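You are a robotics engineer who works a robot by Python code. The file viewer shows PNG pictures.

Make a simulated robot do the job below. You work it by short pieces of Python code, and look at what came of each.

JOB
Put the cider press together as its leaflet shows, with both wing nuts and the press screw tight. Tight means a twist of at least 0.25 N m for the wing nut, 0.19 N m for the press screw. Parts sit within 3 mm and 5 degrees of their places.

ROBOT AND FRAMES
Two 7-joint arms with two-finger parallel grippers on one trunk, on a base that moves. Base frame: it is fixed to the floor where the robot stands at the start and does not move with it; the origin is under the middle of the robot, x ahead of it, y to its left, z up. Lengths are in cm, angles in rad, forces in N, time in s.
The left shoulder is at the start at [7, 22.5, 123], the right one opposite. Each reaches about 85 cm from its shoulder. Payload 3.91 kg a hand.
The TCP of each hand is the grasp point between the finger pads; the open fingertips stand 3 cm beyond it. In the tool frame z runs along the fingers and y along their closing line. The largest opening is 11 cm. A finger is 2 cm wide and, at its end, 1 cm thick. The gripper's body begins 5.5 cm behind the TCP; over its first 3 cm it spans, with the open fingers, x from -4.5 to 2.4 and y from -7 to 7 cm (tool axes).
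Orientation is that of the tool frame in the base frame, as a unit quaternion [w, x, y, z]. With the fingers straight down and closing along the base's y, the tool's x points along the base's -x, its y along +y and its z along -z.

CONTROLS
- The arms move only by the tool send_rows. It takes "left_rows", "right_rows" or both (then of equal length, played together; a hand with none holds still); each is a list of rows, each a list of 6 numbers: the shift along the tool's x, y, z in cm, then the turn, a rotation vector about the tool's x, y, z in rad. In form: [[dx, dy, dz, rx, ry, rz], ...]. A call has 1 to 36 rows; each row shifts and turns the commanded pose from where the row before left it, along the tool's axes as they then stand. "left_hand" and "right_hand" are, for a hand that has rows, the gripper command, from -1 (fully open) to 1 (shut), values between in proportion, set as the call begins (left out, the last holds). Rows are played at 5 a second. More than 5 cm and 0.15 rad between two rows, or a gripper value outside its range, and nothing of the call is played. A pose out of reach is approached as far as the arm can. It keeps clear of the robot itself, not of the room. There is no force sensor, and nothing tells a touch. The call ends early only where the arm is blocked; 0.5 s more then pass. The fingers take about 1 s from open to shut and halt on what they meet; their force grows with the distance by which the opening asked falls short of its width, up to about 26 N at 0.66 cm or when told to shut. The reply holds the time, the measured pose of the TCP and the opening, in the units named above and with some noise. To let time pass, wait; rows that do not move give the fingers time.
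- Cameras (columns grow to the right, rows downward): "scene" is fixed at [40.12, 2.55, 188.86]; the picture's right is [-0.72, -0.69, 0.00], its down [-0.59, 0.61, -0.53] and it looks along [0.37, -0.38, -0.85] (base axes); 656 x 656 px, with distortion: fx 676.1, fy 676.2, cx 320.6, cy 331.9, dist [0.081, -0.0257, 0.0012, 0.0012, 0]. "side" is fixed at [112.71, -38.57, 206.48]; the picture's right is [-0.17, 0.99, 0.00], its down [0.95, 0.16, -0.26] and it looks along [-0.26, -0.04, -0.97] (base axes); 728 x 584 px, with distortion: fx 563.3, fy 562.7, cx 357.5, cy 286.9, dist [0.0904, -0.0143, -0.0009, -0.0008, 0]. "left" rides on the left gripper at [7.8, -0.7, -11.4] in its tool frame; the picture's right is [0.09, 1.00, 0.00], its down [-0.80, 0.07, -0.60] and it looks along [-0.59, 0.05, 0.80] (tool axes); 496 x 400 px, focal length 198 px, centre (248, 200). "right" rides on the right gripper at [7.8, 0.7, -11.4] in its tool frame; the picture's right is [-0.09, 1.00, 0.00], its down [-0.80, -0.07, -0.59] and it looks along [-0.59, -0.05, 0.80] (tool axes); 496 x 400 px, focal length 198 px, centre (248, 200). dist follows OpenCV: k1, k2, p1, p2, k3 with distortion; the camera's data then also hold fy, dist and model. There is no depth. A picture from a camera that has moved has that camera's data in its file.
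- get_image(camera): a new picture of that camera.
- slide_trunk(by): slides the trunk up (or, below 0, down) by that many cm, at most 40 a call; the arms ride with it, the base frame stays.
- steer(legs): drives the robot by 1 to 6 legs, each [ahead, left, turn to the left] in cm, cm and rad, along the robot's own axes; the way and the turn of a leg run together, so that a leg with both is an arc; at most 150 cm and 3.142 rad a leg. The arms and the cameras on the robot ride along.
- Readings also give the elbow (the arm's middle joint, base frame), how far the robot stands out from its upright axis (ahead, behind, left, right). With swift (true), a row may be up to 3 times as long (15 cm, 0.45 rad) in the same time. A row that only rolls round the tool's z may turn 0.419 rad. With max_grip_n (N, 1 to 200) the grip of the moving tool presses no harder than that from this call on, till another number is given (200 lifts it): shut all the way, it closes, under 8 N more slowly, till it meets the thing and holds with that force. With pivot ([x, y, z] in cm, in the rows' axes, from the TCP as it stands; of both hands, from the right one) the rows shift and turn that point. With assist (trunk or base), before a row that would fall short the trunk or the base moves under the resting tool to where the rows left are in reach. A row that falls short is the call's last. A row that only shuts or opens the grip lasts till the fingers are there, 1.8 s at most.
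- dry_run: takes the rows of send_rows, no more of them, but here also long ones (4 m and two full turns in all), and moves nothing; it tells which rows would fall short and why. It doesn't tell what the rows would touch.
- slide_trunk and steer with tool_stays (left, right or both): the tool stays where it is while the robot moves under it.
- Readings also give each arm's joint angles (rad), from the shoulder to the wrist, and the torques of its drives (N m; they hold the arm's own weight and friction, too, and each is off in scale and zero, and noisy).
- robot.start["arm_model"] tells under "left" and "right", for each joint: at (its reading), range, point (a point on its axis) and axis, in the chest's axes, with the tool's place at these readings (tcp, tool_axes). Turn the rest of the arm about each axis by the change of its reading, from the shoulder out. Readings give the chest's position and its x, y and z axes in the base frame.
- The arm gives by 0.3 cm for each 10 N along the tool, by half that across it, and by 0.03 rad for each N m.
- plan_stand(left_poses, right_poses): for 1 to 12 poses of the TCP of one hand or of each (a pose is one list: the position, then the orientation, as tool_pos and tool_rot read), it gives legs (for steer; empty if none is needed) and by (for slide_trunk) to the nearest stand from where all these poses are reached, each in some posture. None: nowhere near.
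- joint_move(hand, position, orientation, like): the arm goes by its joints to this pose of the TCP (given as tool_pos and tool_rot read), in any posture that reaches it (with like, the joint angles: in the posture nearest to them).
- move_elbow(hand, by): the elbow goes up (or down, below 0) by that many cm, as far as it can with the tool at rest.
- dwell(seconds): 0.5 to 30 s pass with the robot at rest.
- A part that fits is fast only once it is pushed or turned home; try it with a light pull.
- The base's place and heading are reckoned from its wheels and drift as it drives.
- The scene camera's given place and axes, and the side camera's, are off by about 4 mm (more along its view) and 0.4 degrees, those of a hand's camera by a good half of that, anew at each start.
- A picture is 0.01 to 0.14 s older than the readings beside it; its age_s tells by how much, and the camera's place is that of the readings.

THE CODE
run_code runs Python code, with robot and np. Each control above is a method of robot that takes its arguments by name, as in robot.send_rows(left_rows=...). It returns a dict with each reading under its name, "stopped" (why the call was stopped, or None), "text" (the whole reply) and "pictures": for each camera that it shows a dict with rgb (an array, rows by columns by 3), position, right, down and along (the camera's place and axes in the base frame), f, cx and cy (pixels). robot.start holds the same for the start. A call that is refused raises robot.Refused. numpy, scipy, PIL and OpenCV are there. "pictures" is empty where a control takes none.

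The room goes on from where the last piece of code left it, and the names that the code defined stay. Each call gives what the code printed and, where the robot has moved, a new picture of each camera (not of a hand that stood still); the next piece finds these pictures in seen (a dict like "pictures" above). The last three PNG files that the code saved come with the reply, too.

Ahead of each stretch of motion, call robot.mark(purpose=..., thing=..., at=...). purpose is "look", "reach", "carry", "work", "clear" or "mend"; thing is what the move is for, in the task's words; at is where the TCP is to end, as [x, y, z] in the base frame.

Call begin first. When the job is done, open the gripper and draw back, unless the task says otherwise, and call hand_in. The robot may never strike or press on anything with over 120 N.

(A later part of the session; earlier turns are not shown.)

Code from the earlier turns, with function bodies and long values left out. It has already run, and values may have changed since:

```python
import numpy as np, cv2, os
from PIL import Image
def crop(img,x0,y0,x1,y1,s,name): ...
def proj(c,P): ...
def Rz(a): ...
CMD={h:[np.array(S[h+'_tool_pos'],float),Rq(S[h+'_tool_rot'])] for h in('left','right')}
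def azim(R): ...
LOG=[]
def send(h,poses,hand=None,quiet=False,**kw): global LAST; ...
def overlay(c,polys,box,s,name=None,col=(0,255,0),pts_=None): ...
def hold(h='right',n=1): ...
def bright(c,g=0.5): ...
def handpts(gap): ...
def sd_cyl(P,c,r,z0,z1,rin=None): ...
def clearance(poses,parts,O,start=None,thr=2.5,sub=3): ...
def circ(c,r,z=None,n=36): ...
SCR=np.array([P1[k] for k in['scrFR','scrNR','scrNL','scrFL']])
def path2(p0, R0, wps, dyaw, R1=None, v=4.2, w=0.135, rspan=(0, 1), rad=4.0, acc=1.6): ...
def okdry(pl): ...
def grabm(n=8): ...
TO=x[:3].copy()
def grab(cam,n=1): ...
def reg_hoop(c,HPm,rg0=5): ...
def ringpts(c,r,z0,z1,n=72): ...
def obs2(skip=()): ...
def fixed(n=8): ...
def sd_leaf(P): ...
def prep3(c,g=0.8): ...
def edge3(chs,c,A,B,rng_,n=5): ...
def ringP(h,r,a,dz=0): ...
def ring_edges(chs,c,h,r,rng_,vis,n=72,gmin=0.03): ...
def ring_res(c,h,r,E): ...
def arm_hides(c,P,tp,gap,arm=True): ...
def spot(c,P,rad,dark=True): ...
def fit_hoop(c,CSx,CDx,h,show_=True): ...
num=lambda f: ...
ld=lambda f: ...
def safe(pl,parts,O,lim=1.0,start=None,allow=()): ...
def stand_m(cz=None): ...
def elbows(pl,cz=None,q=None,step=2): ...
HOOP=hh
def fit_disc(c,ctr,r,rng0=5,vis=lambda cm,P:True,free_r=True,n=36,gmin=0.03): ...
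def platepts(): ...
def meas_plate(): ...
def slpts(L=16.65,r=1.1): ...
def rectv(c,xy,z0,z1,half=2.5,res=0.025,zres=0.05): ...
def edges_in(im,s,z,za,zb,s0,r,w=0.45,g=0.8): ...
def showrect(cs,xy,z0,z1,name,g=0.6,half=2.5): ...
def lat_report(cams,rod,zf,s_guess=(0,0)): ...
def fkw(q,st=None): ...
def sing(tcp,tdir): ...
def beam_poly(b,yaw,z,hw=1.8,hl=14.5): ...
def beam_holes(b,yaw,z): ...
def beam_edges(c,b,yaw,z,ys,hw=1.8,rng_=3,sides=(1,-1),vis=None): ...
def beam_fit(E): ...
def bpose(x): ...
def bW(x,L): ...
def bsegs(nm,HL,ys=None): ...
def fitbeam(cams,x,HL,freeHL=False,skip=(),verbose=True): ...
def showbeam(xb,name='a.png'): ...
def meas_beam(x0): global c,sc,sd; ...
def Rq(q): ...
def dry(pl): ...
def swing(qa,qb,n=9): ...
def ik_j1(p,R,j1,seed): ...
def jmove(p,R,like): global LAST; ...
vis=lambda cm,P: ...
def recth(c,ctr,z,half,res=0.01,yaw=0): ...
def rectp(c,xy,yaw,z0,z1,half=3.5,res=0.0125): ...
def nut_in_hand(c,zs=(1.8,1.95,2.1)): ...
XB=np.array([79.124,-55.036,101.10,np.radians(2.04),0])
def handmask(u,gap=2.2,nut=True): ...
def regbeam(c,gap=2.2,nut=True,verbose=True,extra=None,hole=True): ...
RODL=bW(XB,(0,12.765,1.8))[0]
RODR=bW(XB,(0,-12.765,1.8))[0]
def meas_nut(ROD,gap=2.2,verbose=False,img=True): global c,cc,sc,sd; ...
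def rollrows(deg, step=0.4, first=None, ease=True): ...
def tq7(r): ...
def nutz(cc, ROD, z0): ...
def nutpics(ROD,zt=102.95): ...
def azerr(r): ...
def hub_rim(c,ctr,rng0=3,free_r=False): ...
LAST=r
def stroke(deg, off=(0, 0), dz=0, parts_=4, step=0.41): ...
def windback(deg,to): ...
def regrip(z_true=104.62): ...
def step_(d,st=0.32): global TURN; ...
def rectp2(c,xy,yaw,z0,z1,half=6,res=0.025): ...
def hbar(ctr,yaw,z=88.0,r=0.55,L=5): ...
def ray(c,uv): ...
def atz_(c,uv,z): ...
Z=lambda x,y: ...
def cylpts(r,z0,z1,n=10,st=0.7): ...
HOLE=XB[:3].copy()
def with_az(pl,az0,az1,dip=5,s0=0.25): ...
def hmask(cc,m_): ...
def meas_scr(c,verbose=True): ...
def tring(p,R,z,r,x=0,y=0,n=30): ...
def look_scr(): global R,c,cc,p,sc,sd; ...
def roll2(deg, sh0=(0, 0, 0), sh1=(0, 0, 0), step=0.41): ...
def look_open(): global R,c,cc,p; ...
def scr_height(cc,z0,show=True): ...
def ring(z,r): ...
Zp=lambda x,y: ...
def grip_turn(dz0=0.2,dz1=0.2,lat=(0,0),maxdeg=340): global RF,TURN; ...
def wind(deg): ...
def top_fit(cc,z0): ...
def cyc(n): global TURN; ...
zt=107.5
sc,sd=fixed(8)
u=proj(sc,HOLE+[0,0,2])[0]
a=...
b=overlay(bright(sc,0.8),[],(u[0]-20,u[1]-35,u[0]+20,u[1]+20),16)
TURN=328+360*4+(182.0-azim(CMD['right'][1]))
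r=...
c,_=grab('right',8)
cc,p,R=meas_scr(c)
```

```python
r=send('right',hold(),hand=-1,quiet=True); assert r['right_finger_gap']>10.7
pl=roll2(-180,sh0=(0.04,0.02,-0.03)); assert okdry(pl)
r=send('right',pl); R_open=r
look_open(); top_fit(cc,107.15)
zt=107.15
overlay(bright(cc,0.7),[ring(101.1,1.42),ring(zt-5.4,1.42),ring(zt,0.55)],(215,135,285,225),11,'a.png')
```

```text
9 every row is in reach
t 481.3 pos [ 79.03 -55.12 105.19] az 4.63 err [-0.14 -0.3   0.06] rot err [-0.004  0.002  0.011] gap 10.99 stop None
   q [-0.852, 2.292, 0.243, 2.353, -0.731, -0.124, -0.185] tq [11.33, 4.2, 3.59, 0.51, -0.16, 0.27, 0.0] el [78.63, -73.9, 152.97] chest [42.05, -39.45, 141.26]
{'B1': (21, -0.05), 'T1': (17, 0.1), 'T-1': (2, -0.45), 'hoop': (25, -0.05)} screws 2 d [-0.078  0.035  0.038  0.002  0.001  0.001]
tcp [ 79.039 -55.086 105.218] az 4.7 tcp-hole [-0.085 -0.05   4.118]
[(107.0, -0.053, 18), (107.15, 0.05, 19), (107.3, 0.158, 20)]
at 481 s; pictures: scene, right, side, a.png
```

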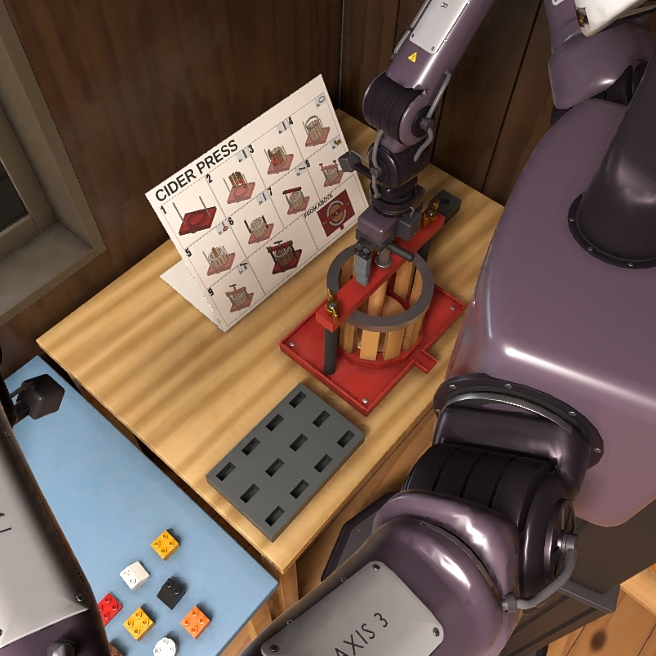

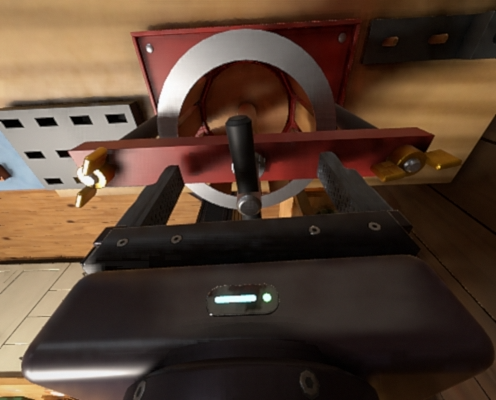

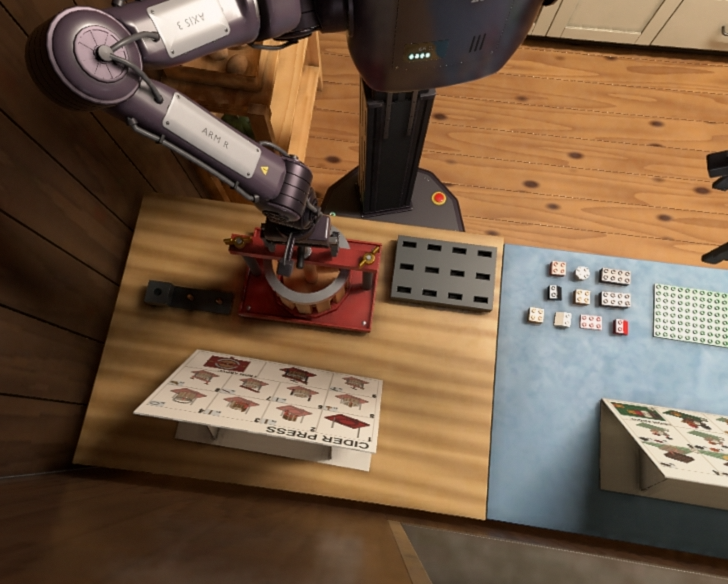

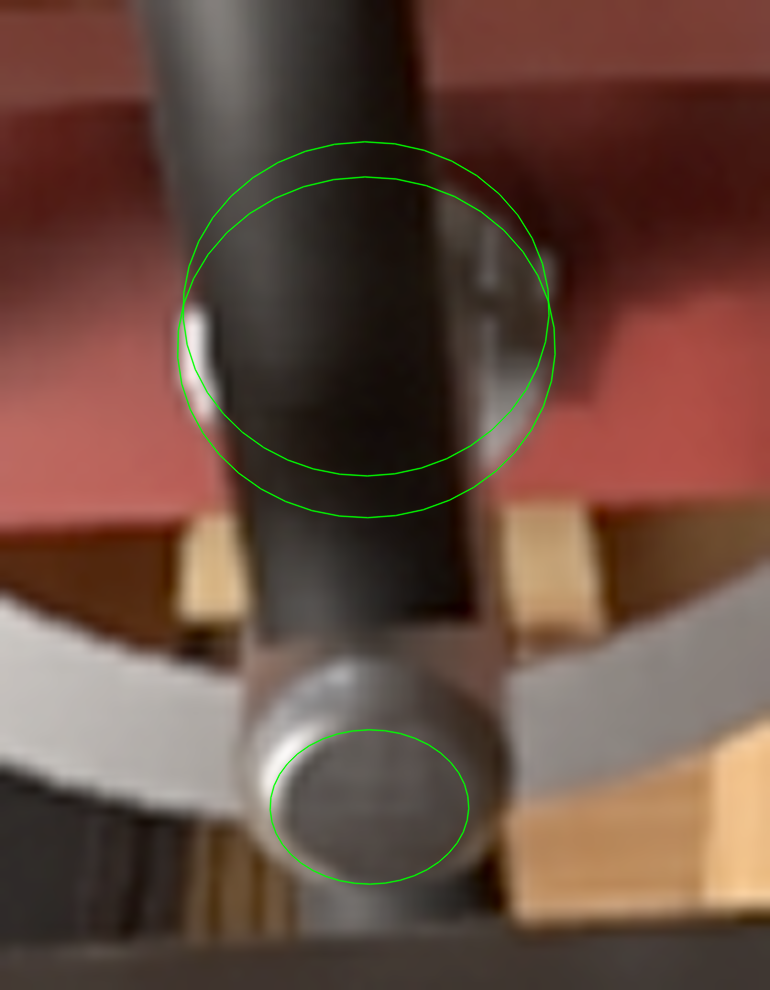

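```python
RF=LAST
r=send('right',hold(),hand=1,quiet=True); print('gap',r['right_finger_gap'],'tq7',tq7(r),'azerr',azerr(r)); assert r['right_finger_gap']<1.7
r=step_(28,0.3)
while tq7(r)<0.08 and r['right_finger_gap']<1.64 and TURN<1835:
    r=step_(7,0.3)
c,_=grab('right',6); crop(bright(c,0.7)['rgb'],185,80,315,240,6,'b.png')
```

```text
gap 1.56 tq7 -0.1 azerr 0.06
1794.0 tq7 0.23 az 0.63 gap 1.56 fz -3.8 [2.793, -3.316]
at 484 s; pictures: scene, right, side, b.png
```

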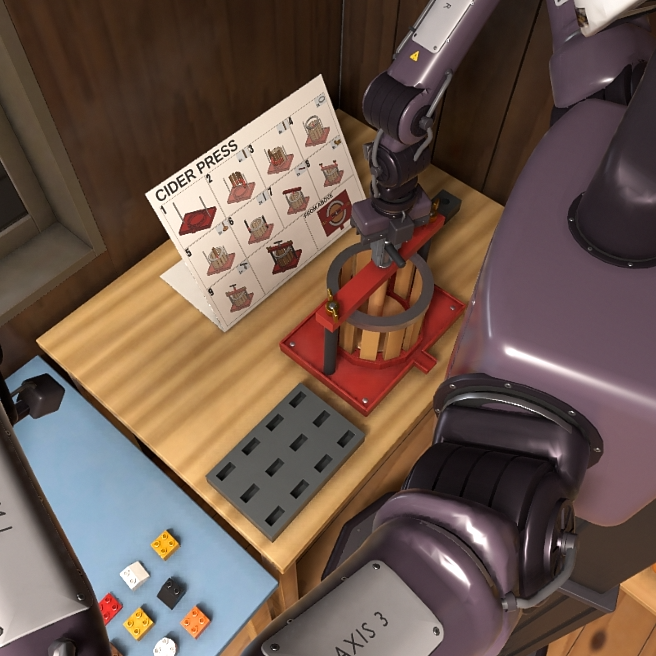

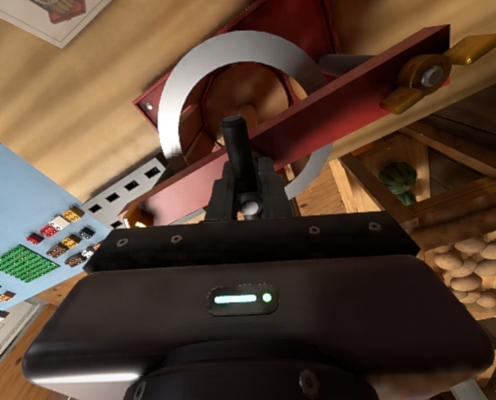

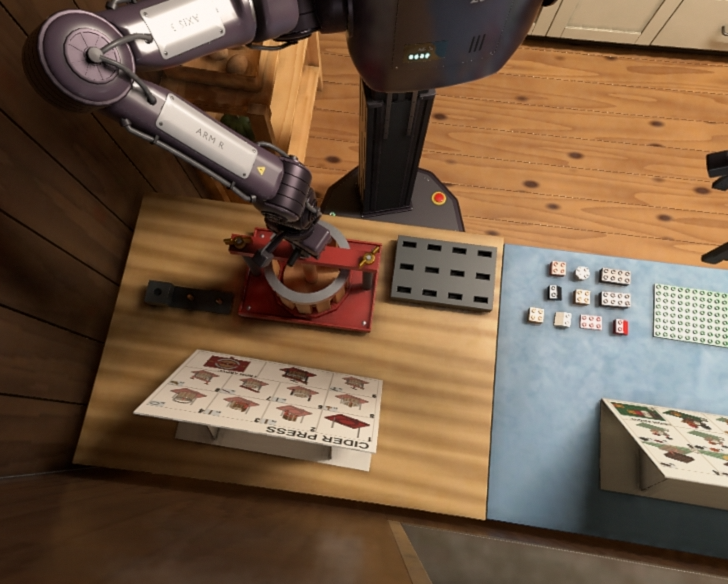

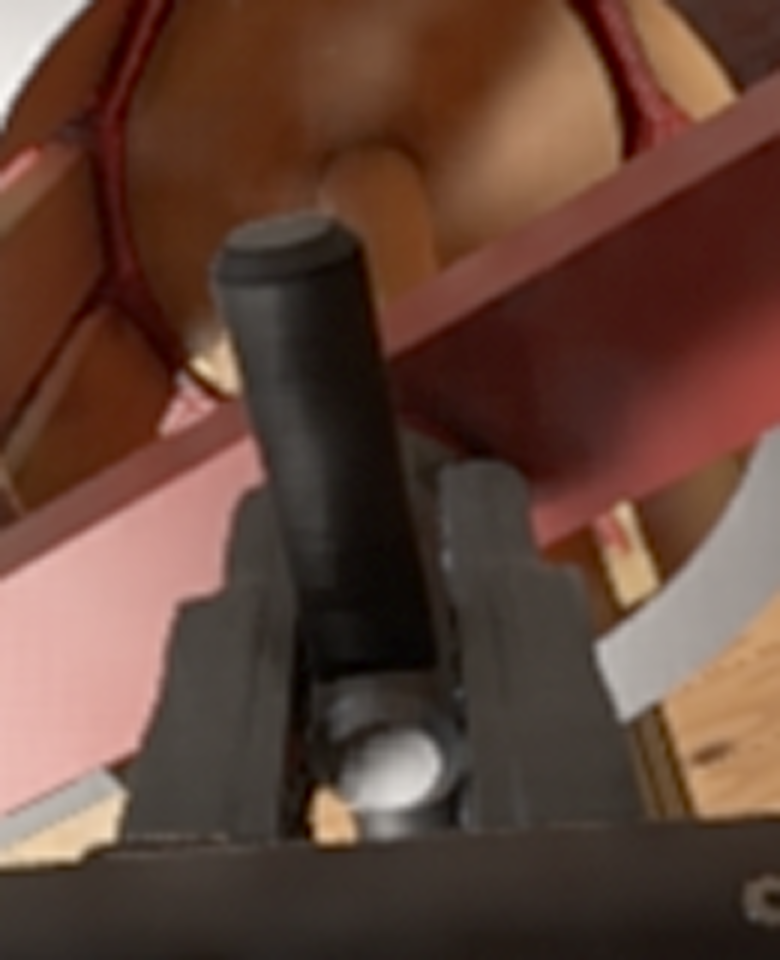

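```python
for k in range(4):
    r=step_(3,0.3)
    if tq7(r)>0.38 or r['right_finger_gap']>1.8: break
c,_=grab('right',6); crop(bright(c,0.7)['rgb'],185,80,315,240,6,'b.png')
print(r['right_joint torques'])
```

```text
1797.0 tq7 0.18 az 0.82 gap 1.56 fz -0.9 [2.618, -3.316]
1800.0 tq7 0.28 az 0.76 gap 1.56 fz -3.6 [2.618, -3.491]
1803.0 tq7 0.28 az 0.68 gap 1.56 fz -0.9 [2.618, -3.491]
1806.0 tq7 0.28 az 0.78 gap 1.56 fz -1.5 [2.618, -3.491]
[10.41, 4.05, 5.35, 0.05, 0.64, 0.51, 0.28]
at 486 s; pictures: scene, right, side, b.png
```

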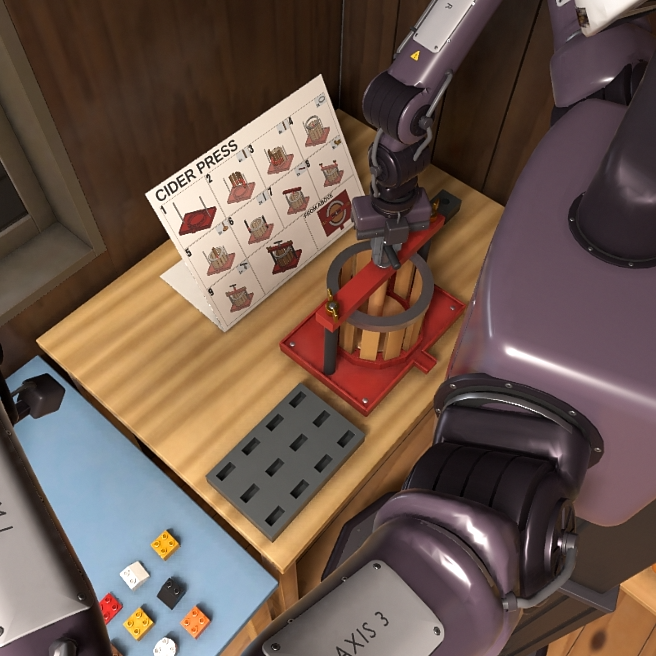

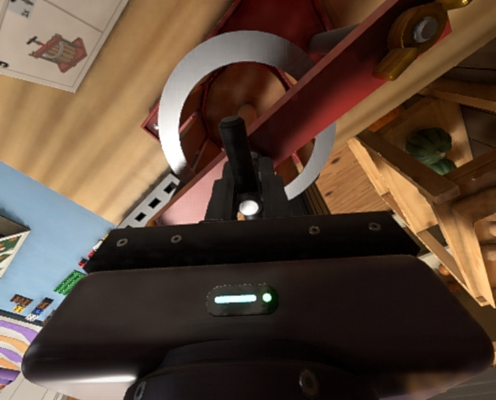

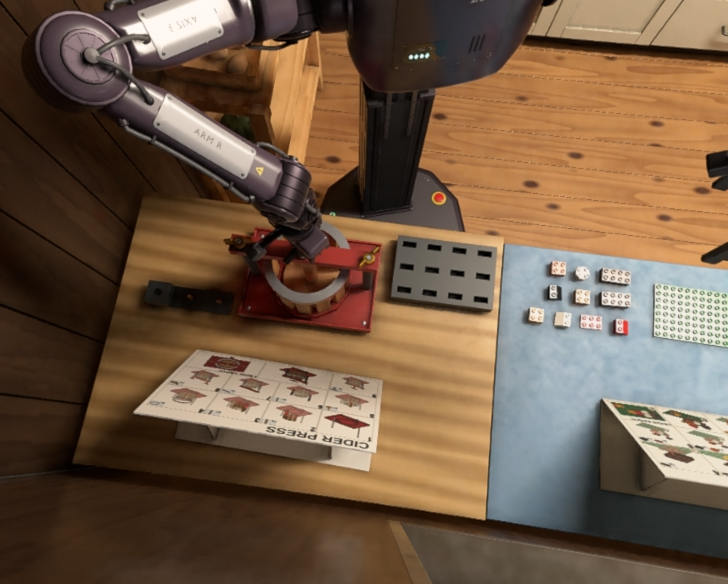

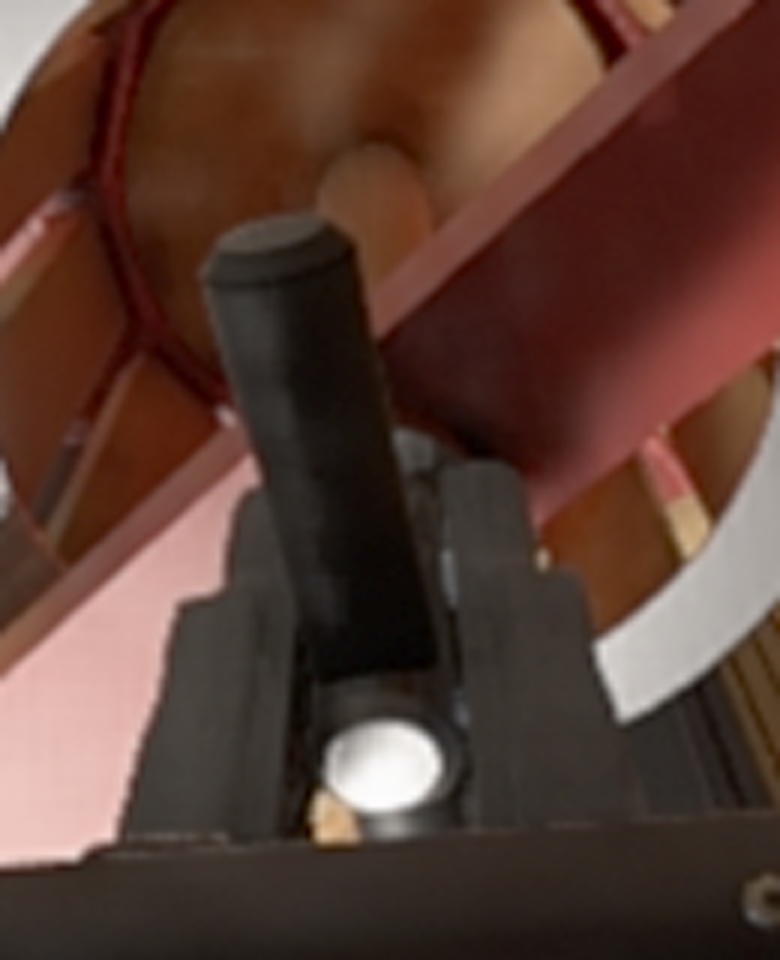

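```python
prev=None
for i,(h,p_,R_,rd) in enumerate(LOG):
    if h=='right' and rd['t']>330 and (p_[2]<106.2 and p_[2]>103.5):
        az=azim(R_); ae=(azim(Rz(TO[2])@Rq(rd['right_tool_rot']))-az+180)%360-180
        print(i,rd['t'],np.round(p_,2),'az %.1f'%az,'ae %.2f'%ae,'tq7',rd['right_joint torques'][6],'gap',rd['right_finger_gap'])
```

```text
166 330.4 [ 78.55 -42.27 104.27] az 71.0 ae -0.24 tq7 0.05 gap 2.06
167 331.6 [ 78.55 -42.27 104.27] az 11.0 ae -0.27 tq7 -0.02 gap 2.05
168 332.5 [ 78.55 -42.27 104.27] az 335.0 ae 0.13 tq7 0.03 gap 2.05
169 333.4 [ 78.55 -42.27 104.27] az 303.0 ae 0.01 tq7 0.0 gap 2.05
170 334.1 [ 78.55 -42.27 104.27] az 271.0 ae 0.10 tq7 -0.01 gap 2.05
171 334.9 [ 78.55 -42.27 104.27] az 239.0 ae 0.22 tq7 0.02 gap 2.05
172 335.8 [ 78.55 -42.27 104.27] az 207.0 ae -0.09 tq7 0.0 gap 2.05
173 340.5 [ 78.55 -42.27 104.35] az 185.0 ae 0.32 tq7 -0.05 gap 6.63
174 341.5 [ 78.53 -42.27 104.23] az 185.0 ae -0.02 tq7 -0.13 gap 2.08
175 342.4 [ 78.53 -42.27 104.23] az 149.0 ae -0.02 tq7 -0.06 gap 2.09
176 343.4 [ 78.53 -42.27 104.23] az 113.0 ae -0.11 tq7 -0.08 gap 2.09
177 344.2 [ 78.53 -42.27 104.23] az 77.0 ae 0.13 tq7 -0.02 gap 2.08
178 345.0 [ 78.53 -42.27 104.23] az 41.0 ae -0.20 tq7 -0.05 gap 2.05
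179 346.0 [ 78.53 -42.27 104.23] az 5.0 ae -0.25 tq7 -0.07 gap 1.96
180 346.8 [ 78.53 -42.27 104.23] az 329.0 ae -0.16 tq7 0.03 gap 1.96
181 347.7 [ 78.53 -42.27 104.23] az 293.0 ae 0.56 tq7 0.3 gap 2.11
182 348.6 [ 78.53 -42.27 104.23] az 288.0 ae 1.01 tq7 0.53 gap 2.14
183 349.6 [ 78.53 -42.27 104.23] az 288.0 ae 0.03 tq7 0.02 gap 5.73
188 367.2 [ 79.48 -68.07 105.5 ] az 130.0 ae 0.04 tq7 -0.08 gap 2.11
190 369.2 [ 79.54 -67.8  105.6 ] az 130.0 ae 0.04 tq7 -0.1 gap 2.11
191 370.1 [ 79.52 -67.76 104.8 ] az 130.0 ae 0.04 tq7 -0.16 gap 2.11
192 374.1 [ 79.52 -67.63 104.68] az 154.0 ae -0.07 tq7 0.02 gap 2.11
193 378.5 [ 79.45 -67.76 104.55] az 130.0 ae 0.08 tq7 -0.02 gap 6.6
194 380.3 [ 79.45 -67.74 104.63] az 130.0 ae -0.07 tq7 -0.07 gap 1.99
195 383.9 [ 79.45 -67.74 104.53] az 150.0 ae 0.04 tq7 -0.02 gap 1.99
196 388.3 [ 79.45 -67.74 104.58] az 130.0 ae 0.45 tq7 -0.07 gap 6.56
197 389.6 [ 79.45 -67.69 104.45] az 130.0 ae 0.08 tq7 -0.01 gap 2.07
198 393.2 [ 79.45 -67.69 104.32] az 150.0 ae 0.04 tq7 -0.07 gap 2.09
199 396.5 [ 79.45 -67.69 104.37] az 16.0 ae 0.27 tq7 -0.04 gap 6.58
200 398.2 [ 79.45 -67.69 104.37] az 16.0 ae 0.38 tq7 0.02 gap 2.07
201 400.8 [ 79.45 -67.69 104.28] az 150.0 ae 0.04 tq7 0.02 gap 2.07
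202 405.5 [ 79.45 -67.69 104.36] az 128.0 ae 0.55 tq7 0.01 gap 6.62
203 407.2 [ 79.42 -67.69 104.4 ] az 128.0 ae -0.12 tq7 0.01 gap 2.07
204 409.3 [ 79.42 -67.69 104.33] az 338.0 ae -0.20 tq7 0.03 gap 2.06
205 410.1 [ 79.42 -67.69 104.33] az 311.0 ae 0.21 tq7 -0.02 gap 1.97
206 410.9 [ 79.42 -67.69 104.33] az 284.0 ae 0.18 tq7 -0.03 gap 1.97
207 411.6 [ 79.42 -67.69 104.33] az 257.0 ae 0.62 tq7 0.26 gap 2.04
208 412.2 [ 79.42 -67.69 104.33] az 252.0 ae 0.80 tq7 0.27 gap 2.1
209 412.9 [ 79.42 -67.69 104.33] az 248.5 ae 1.28 tq7 0.5 gap 2.1
210 413.9 [ 79.42 -67.69 104.33] az 248.5 ae 0.04 tq7 -0.05 gap 5.81
228 456.1 [ 79.12 -54.83 105.91] az 185.0 ae 0.09 tq7 0.01 gap 1.56
229 457.4 [ 79.12 -54.83 105.91] az 185.0 ae 0.09 tq7 -0.12 gap 10.98
230 461.1 [ 79.12 -54.83 105.91] az 164.0 ae 0.41 tq7 0.0 gap 10.98
231 463.0 [ 79.12 -54.83 105.91] az 164.0 ae 0.54 tq7 -0.07 gap 1.57
232 466.6 [ 79.12 -54.83 105.51] az 185.0 ae 0.09 tq7 0.0 gap 1.57
233 468.1 [ 79.12 -54.83 105.51] az 185.0 ae 0.09 tq7 -0.06 gap 10.98
234 471.8 [ 79.12 -54.83 105.51] az 164.0 ae 0.41 tq7 -0.05 gap 10.98
235 473.1 [ 79.12 -54.83 105.51] az 164.0 ae 0.41 tq7 0.05 gap 1.56
236 476.3 [ 79.12 -54.83 105.16] az 234.0 ae -0.17 tq7 -0.02 gap 1.55
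237 477.2 [ 79.12 -54.83 105.16] az 209.0 ae 0.02 tq7 -0.06 gap 1.55
238 477.9 [ 79.12 -54.83 105.16] az 184.0 ae 0.40 tq7 -0.04 gap 1.55
239 479.0 [ 79.12 -54.83 105.16] az 184.0 ae 0.06 tq7 -0.07 gap 10.99
240 481.3 [ 79.16 -54.81 105.13] az 4.0 ae 0.63 tq7 0.0 gap 10.99
241 483.0 [ 79.16 -54.81 105.13] az 4.0 ae 0.06 tq7 -0.1 gap 1.56
242 483.8 [ 79.16 -54.81 105.13] az 336.0 ae 0.63 tq7 0.23 gap 1.56
243 484.3 [ 79.16 -54.81 105.13] az 333.0 ae 0.82 tq7 0.18 gap 1.56
244 484.9 [ 79.16 -54.81 105.13] az 330.0 ae 0.76 tq7 0.28 gap 1.56
245 485.4 [ 79.16 -54.81 105.13] az 327.0 ae 0.68 tq7 0.28 gap 1.56
246 485.9 [ 79.16 -54.81 105.13] az 324.0 ae 0.78 tq7 0.28 gap 1.56
at 486 s; pictures: none, as the robot has not moved
```

```python
for k in range(5):
    r=step_(2.5,0.3)
    if tq7(r)>0.38 or r['right_finger_gap']>1.75: break
c,_=grab('right',6); crop(bright(c,0.7)['rgb'],185,80,315,240,6,'b.png')
print(r['right_joint torques'])
```

```text
1808.5 tq7 0.48 az 1.25 gap 1.58 fz -3.1 [2.443, -3.665]
[11.73, 3.09, 4.5, 0.82, 0.53, 0.39, 0.48]
at 486 s; pictures: scene, side, b.png
```

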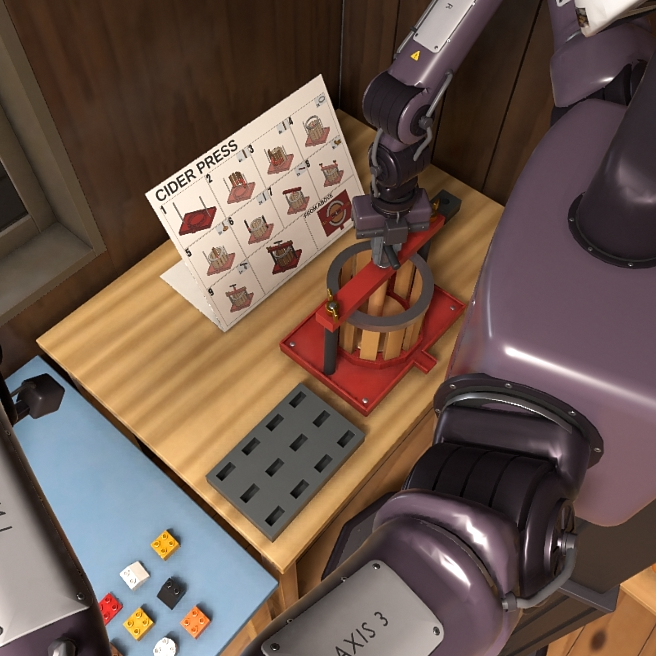

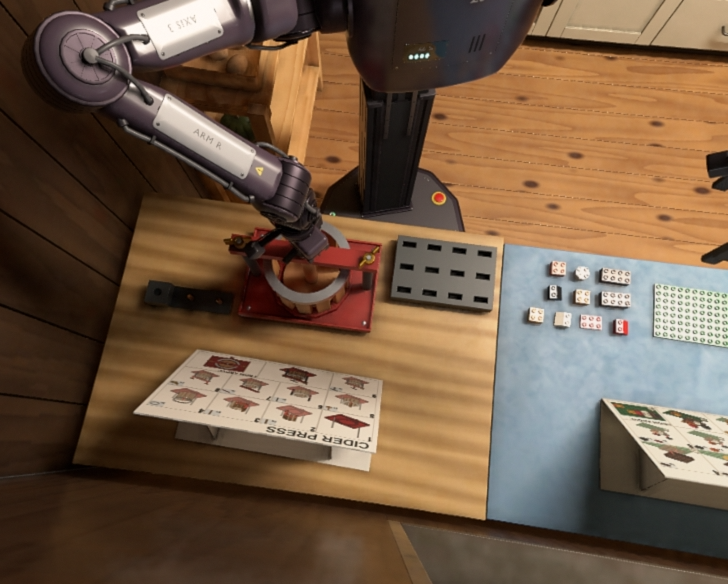

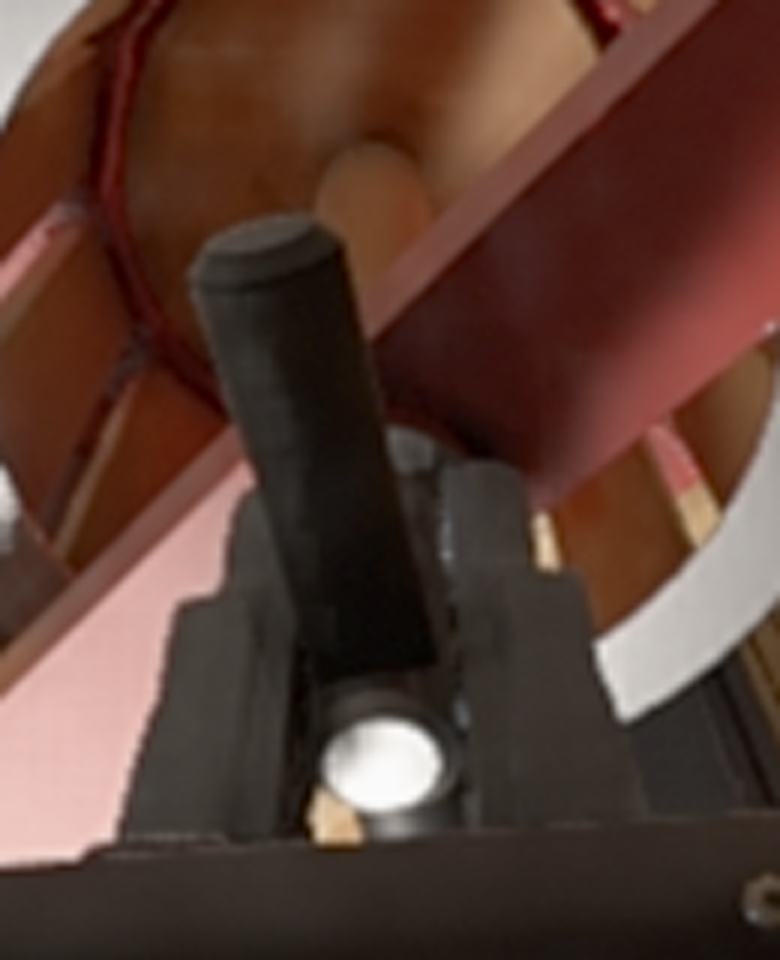

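```python
p0,R0=CMD['right']
hz=azim(R0)+8
uh=np.array([np.cos(np.radians(hz)),np.sin(np.radians(hz)),0])
def sd_handle(P):
    q=P-np.r_[HOLE[:2],106.05]; t=np.clip(q@uh,-5,5); return np.linalg.norm(q-t[:,None]*uh,axis=1)-0.7
O=obs2(['sl1','sl2','screw']); O['handle']=sd_handle; O['shaft']=lambda P:sd_cyl(P,HOLE,0.85,101.1,107.1)
parts=handpts(11)
fin=np.array([88.5,-72.0,119.0])
for wz in (111.5,112.5):
    pl=path2(p0,R0,[(p0[0]+0.3,p0[1]-0.2,wz),fin],0,v=3.5,rad=[3.0])
    print(clearance(pl,parts,O,None,3,3)); okdry(pl); elbows(pl,step=3)
    for p_,R_ in pl: print(np.round(p_,1),end=' ')
    print()
```

```text
{('fing', 'beam'): (1.64, 0)}
10 every row is in reach
margin,elbow [(0.19, 76, -78, 149), (0.16, 70, -84, 147), (-0.17, 65, -87, 141), (-0.25, 64, -87, 141), (-0.25, 64, -87, 141)]
[ 79.2 -54.8 106.1] [ 79.3 -54.9 108.5] [ 79.9 -55.9 111.5] [ 81.3 -58.4 113. ] [ 82.7 -61.1 114.2] [ 84.2 -63.8 115.4] [ 85.6 -66.5 116.6] [ 87.  -69.2 117.8] [ 88.1 -71.2 118.7] [ 88.5 -72.  119. ] 
{('fing', 'beam'): (1.64, 0)}
10 every row is in reach
margin,elbow [(0.19, 76, -78, 149), (0.14, 70, -84, 147), (-0.18, 65, -87, 141), (-0.25, 64, -87, 141), (-0.25, 64, -87, 141)]
[ 79.2 -54.8 106.1] [ 79.3 -54.9 108.6] [ 79.7 -55.5 111.8] [ 81.  -57.9 113.6] [ 82.5 -60.7 114.7] [ 84.  -63.5 115.7] [ 85.5 -66.3 116.8] [ 87.  -69.1 117.9] [ 88.1 -71.2 118.7] [ 88.5 -72.  119. ]
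at 486 s; pictures: scene, side
```

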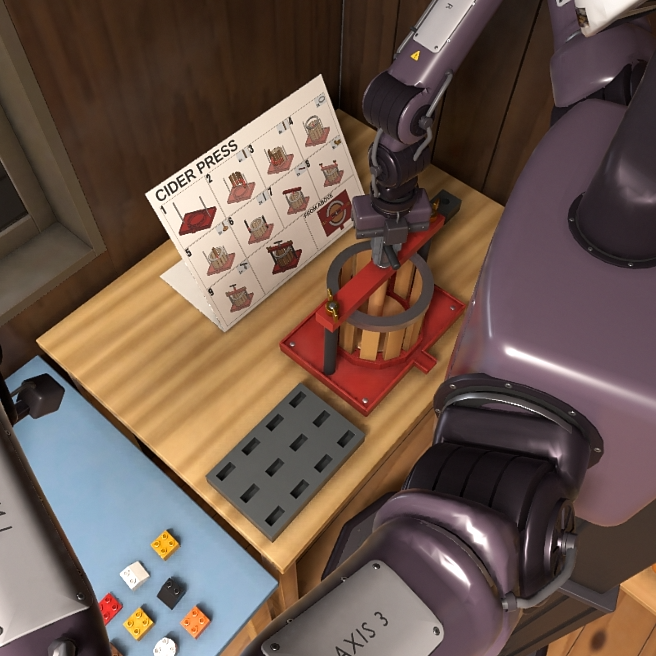

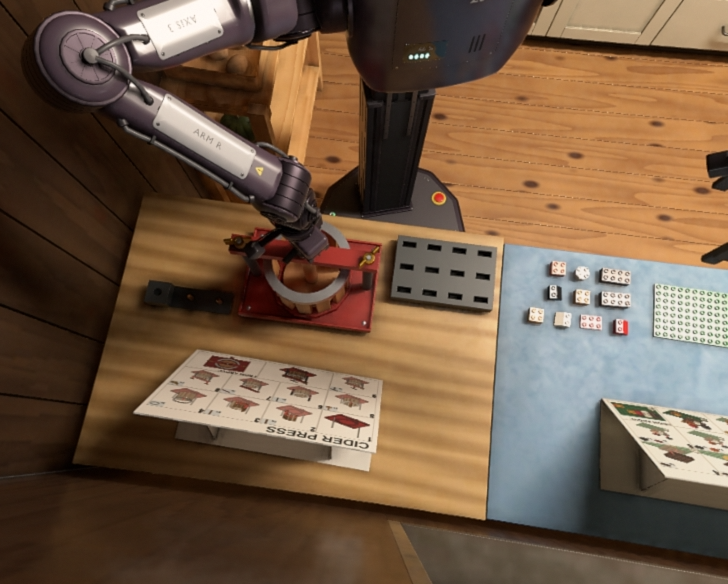

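```python
fin=np.array([88.5,-71.0,118.0])
pl=path2(p0,R0,[(p0[0]+0.3,p0[1]-0.2,112.3),fin],0,v=3.5,rad=[3.0]); assert okdry(pl)
robot.mark(purpose='clear',thing='press screw',at=[float(v) for v in fin])
r=send('right',hold(),hand=-1,quiet=True); assert r['right_finger_gap']>10.5
r=send('right',pl)
sc,sd=fixed(8)
crop(bright(sc,0.8)['rgb'],265,170,485,430,4,'a.png')
crop(bright(sd,0.8)['rgb'],205,195,405,350,5,'b.png')
u=proj(sc,np.array([106,-56,93.]))[0]
crop(sc['rgb'],140,65,380,340,4,'c.png')
```

```text
10 every row is in reach
t 490.3 pos [ 88.6  -71.18 118.17] az 322.03 err [ 0.1  -0.18  0.17] rot err [0.001 0.002 0.009] gap 10.98 stop None
   q [0.117, 2.063, -0.365, 2.068, -1.133, 0.321, -0.122] tq [6.55, 10.85, 6.39, -3.07, -0.1, 0.13, -0.08] el [64.84, -83.36, 155.11] chest [41.94, -39.44, 141.69]
at 490 s; pictures: scene, right, side, a.png, b.png, c.png
```

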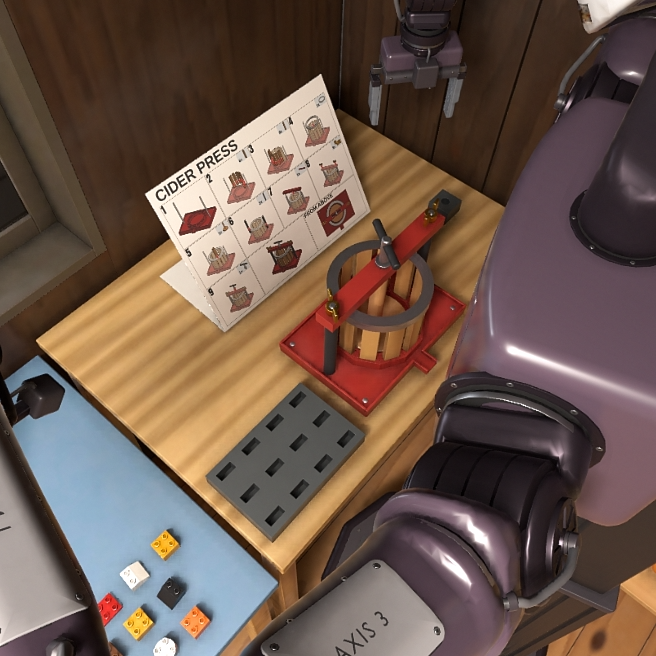

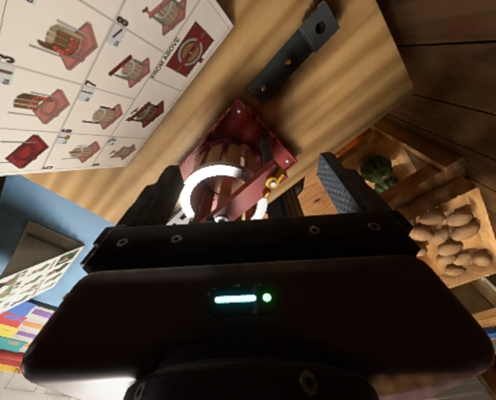

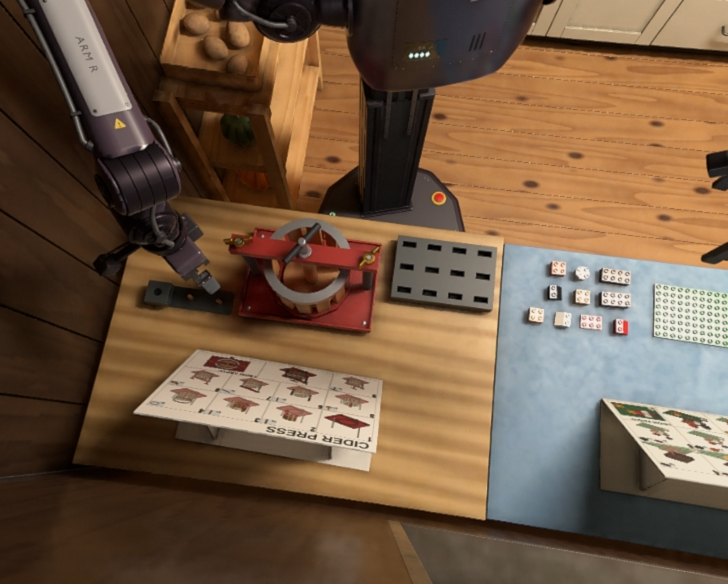

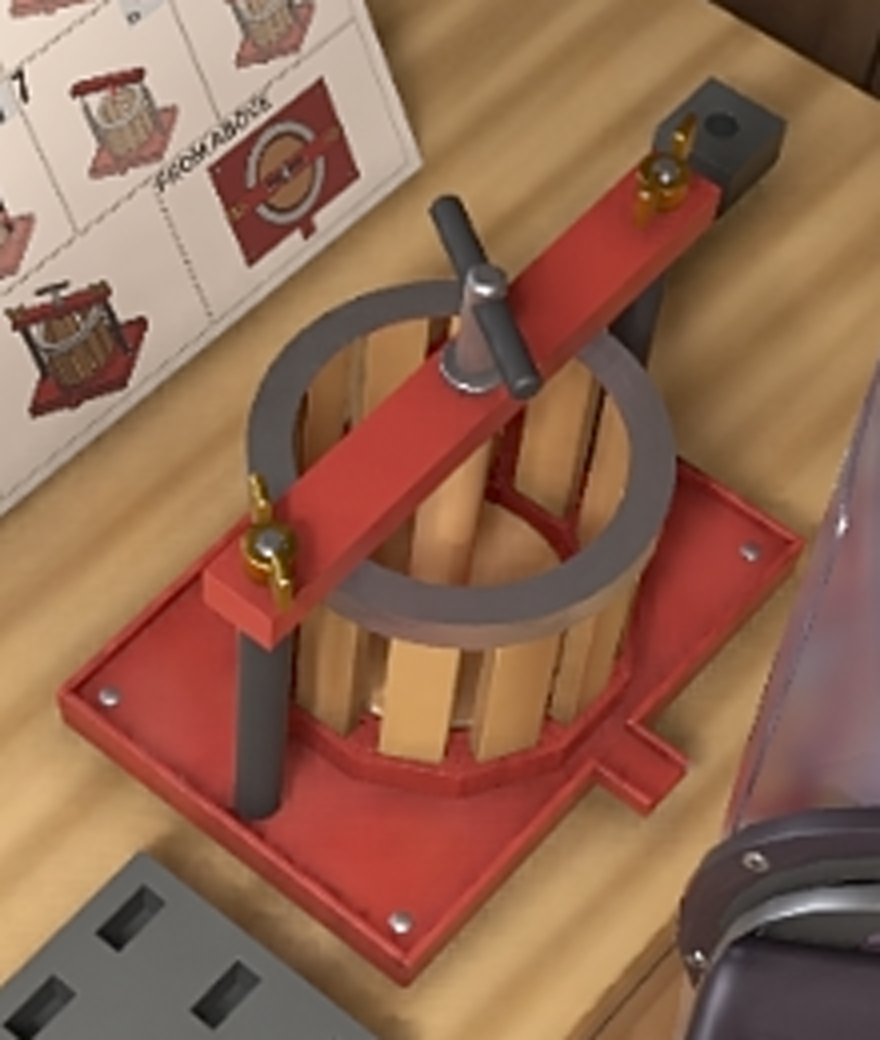

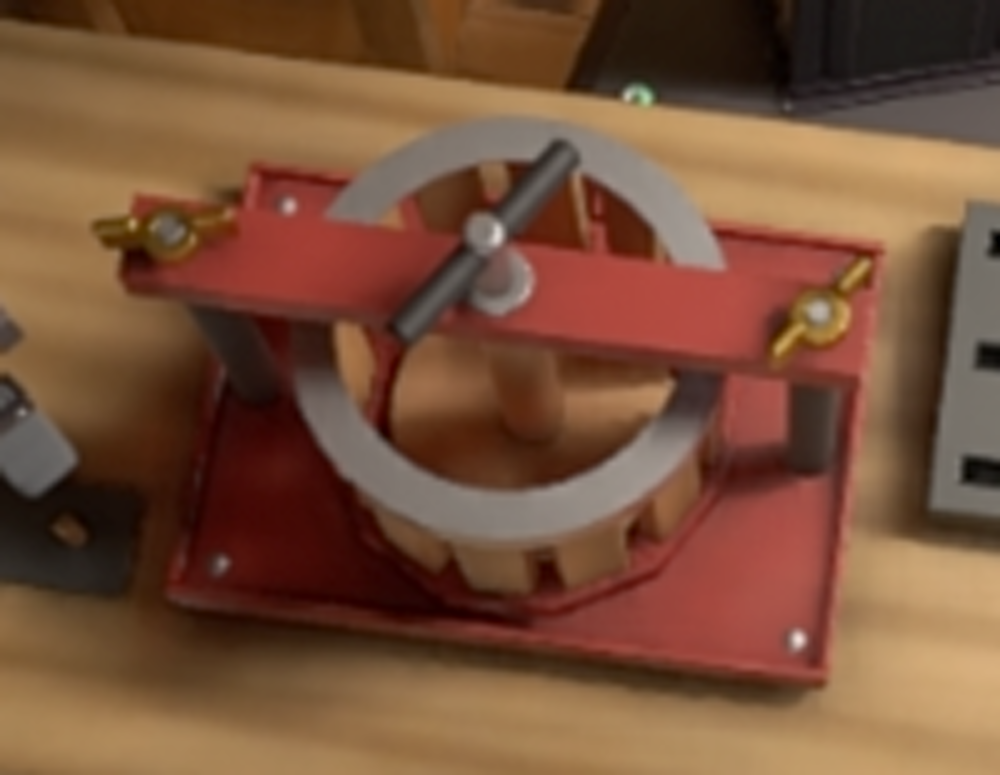

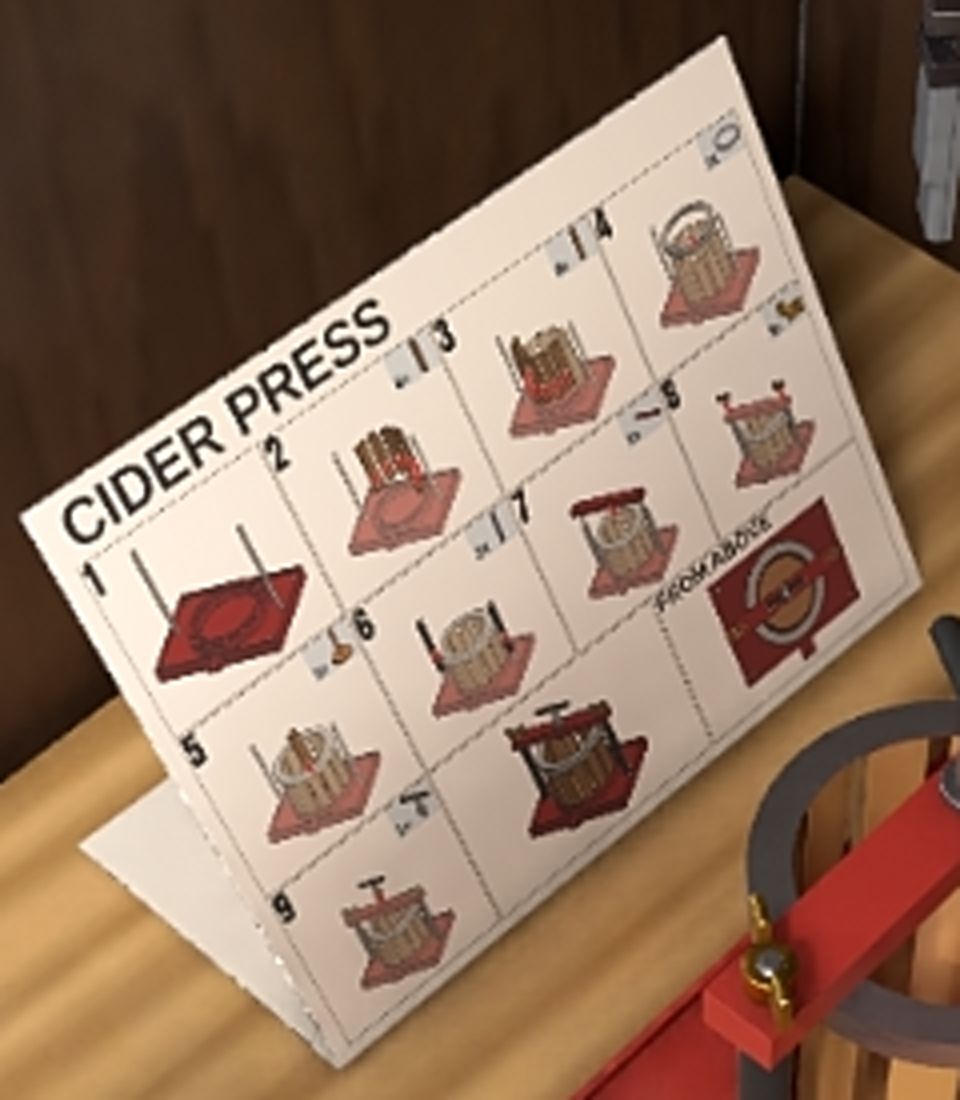

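```python
sc,sd=fixed(10)
top=bW(XB,[(1.8,14.75,0),(1.8,-14.75,0),(-1.8,-14.75,0),(-1.8,14.75,0)])
top=np.vstack([np.linspace(top[i],top[(i+1)%4],40) for i in range(4)])
hoop=ringP(HOOP,9.16,np.linspace(0,2*np.pi,60))
polys=[top,hoop,ring(101.1,1.42),ring(107.1,0.55),circ(RODL,0.5,102.9,16),circ(RODR,0.5,102.9,16),circ(RODL,1.1,101.1,20),circ(RODR,1.1,101.1,20)]
overlay(bright(sc,0.8),polys,(300,190,470,380),6,'a.png',pts_=np.array(SCR))
overlay(bright(sd,0.8),polys,(215,205,395,340),6,'b.png',pts_=np.array(SCR))
print(LAST['right_finger_gap'],LAST['left_finger_gap'])
```

```text
10.98 11.01
at 490 s; pictures: a.png, b.png
```

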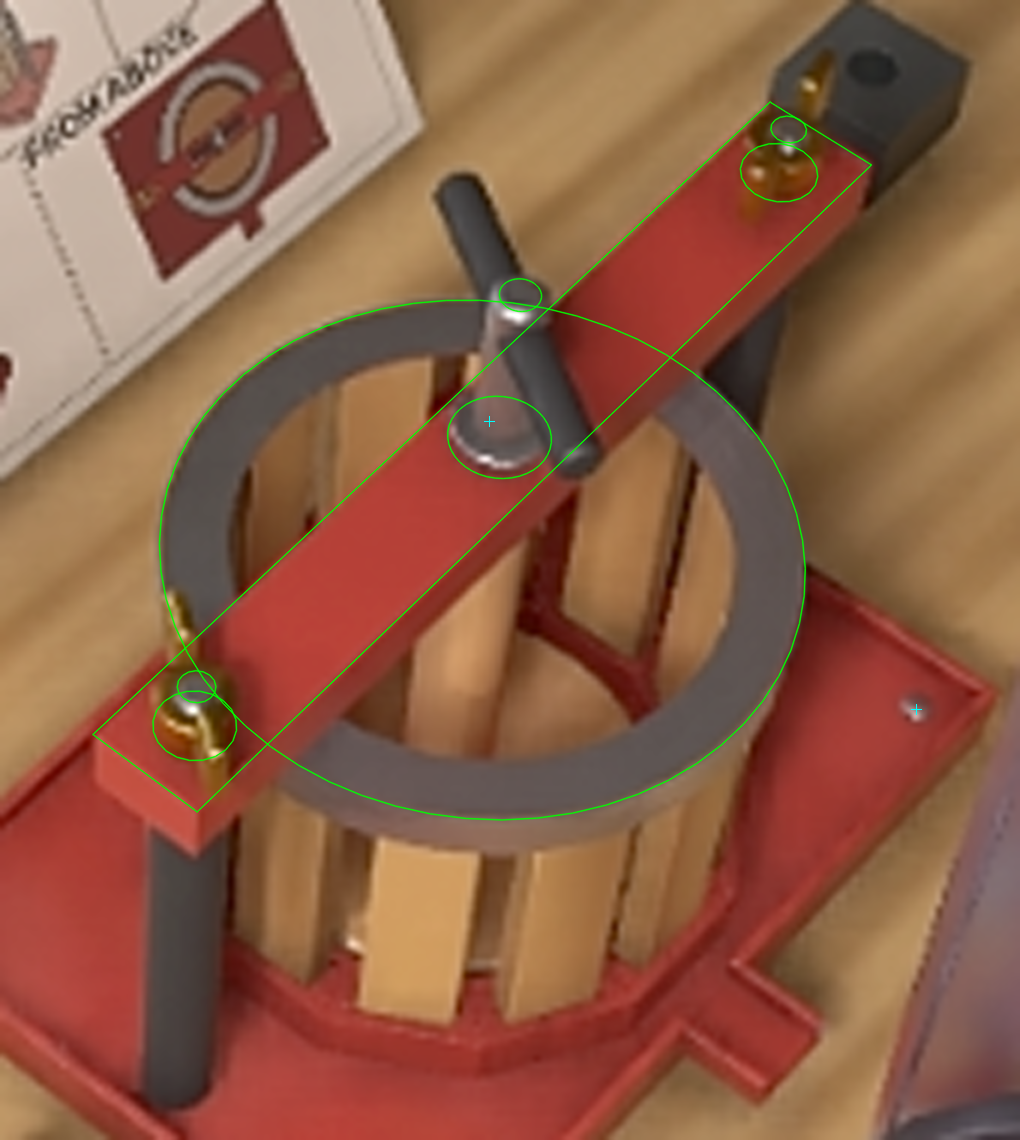

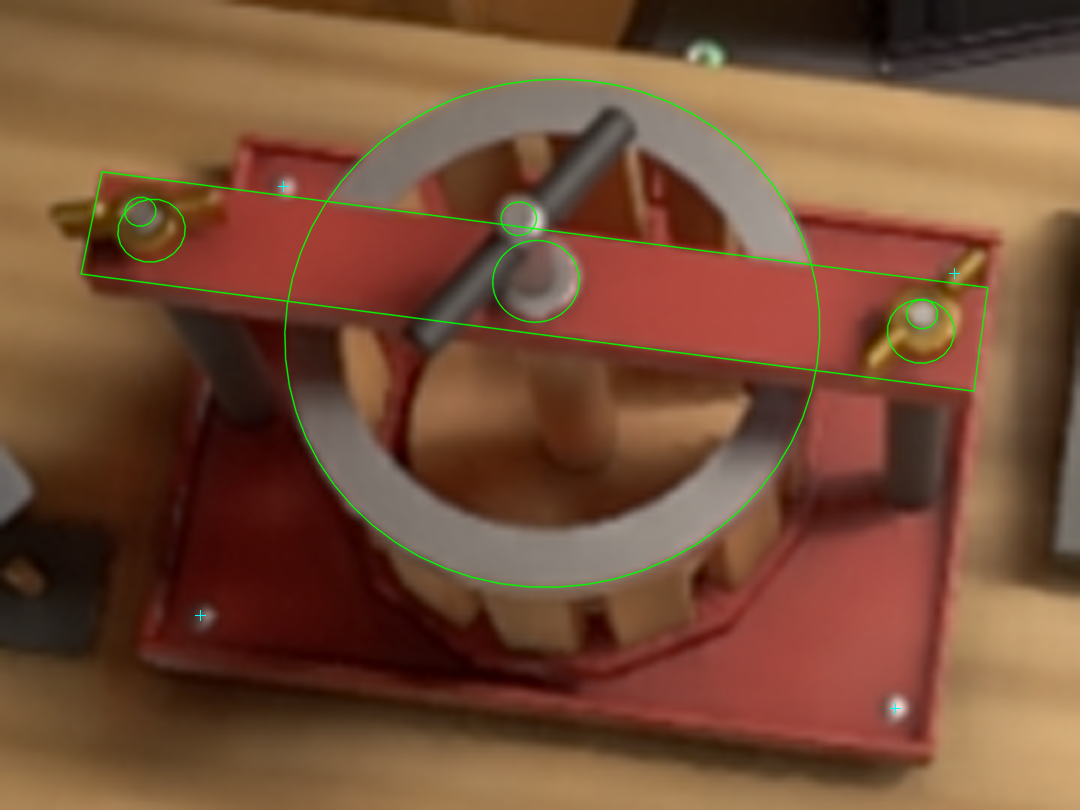

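Request:
hand_in()

```text
Handed in.
```

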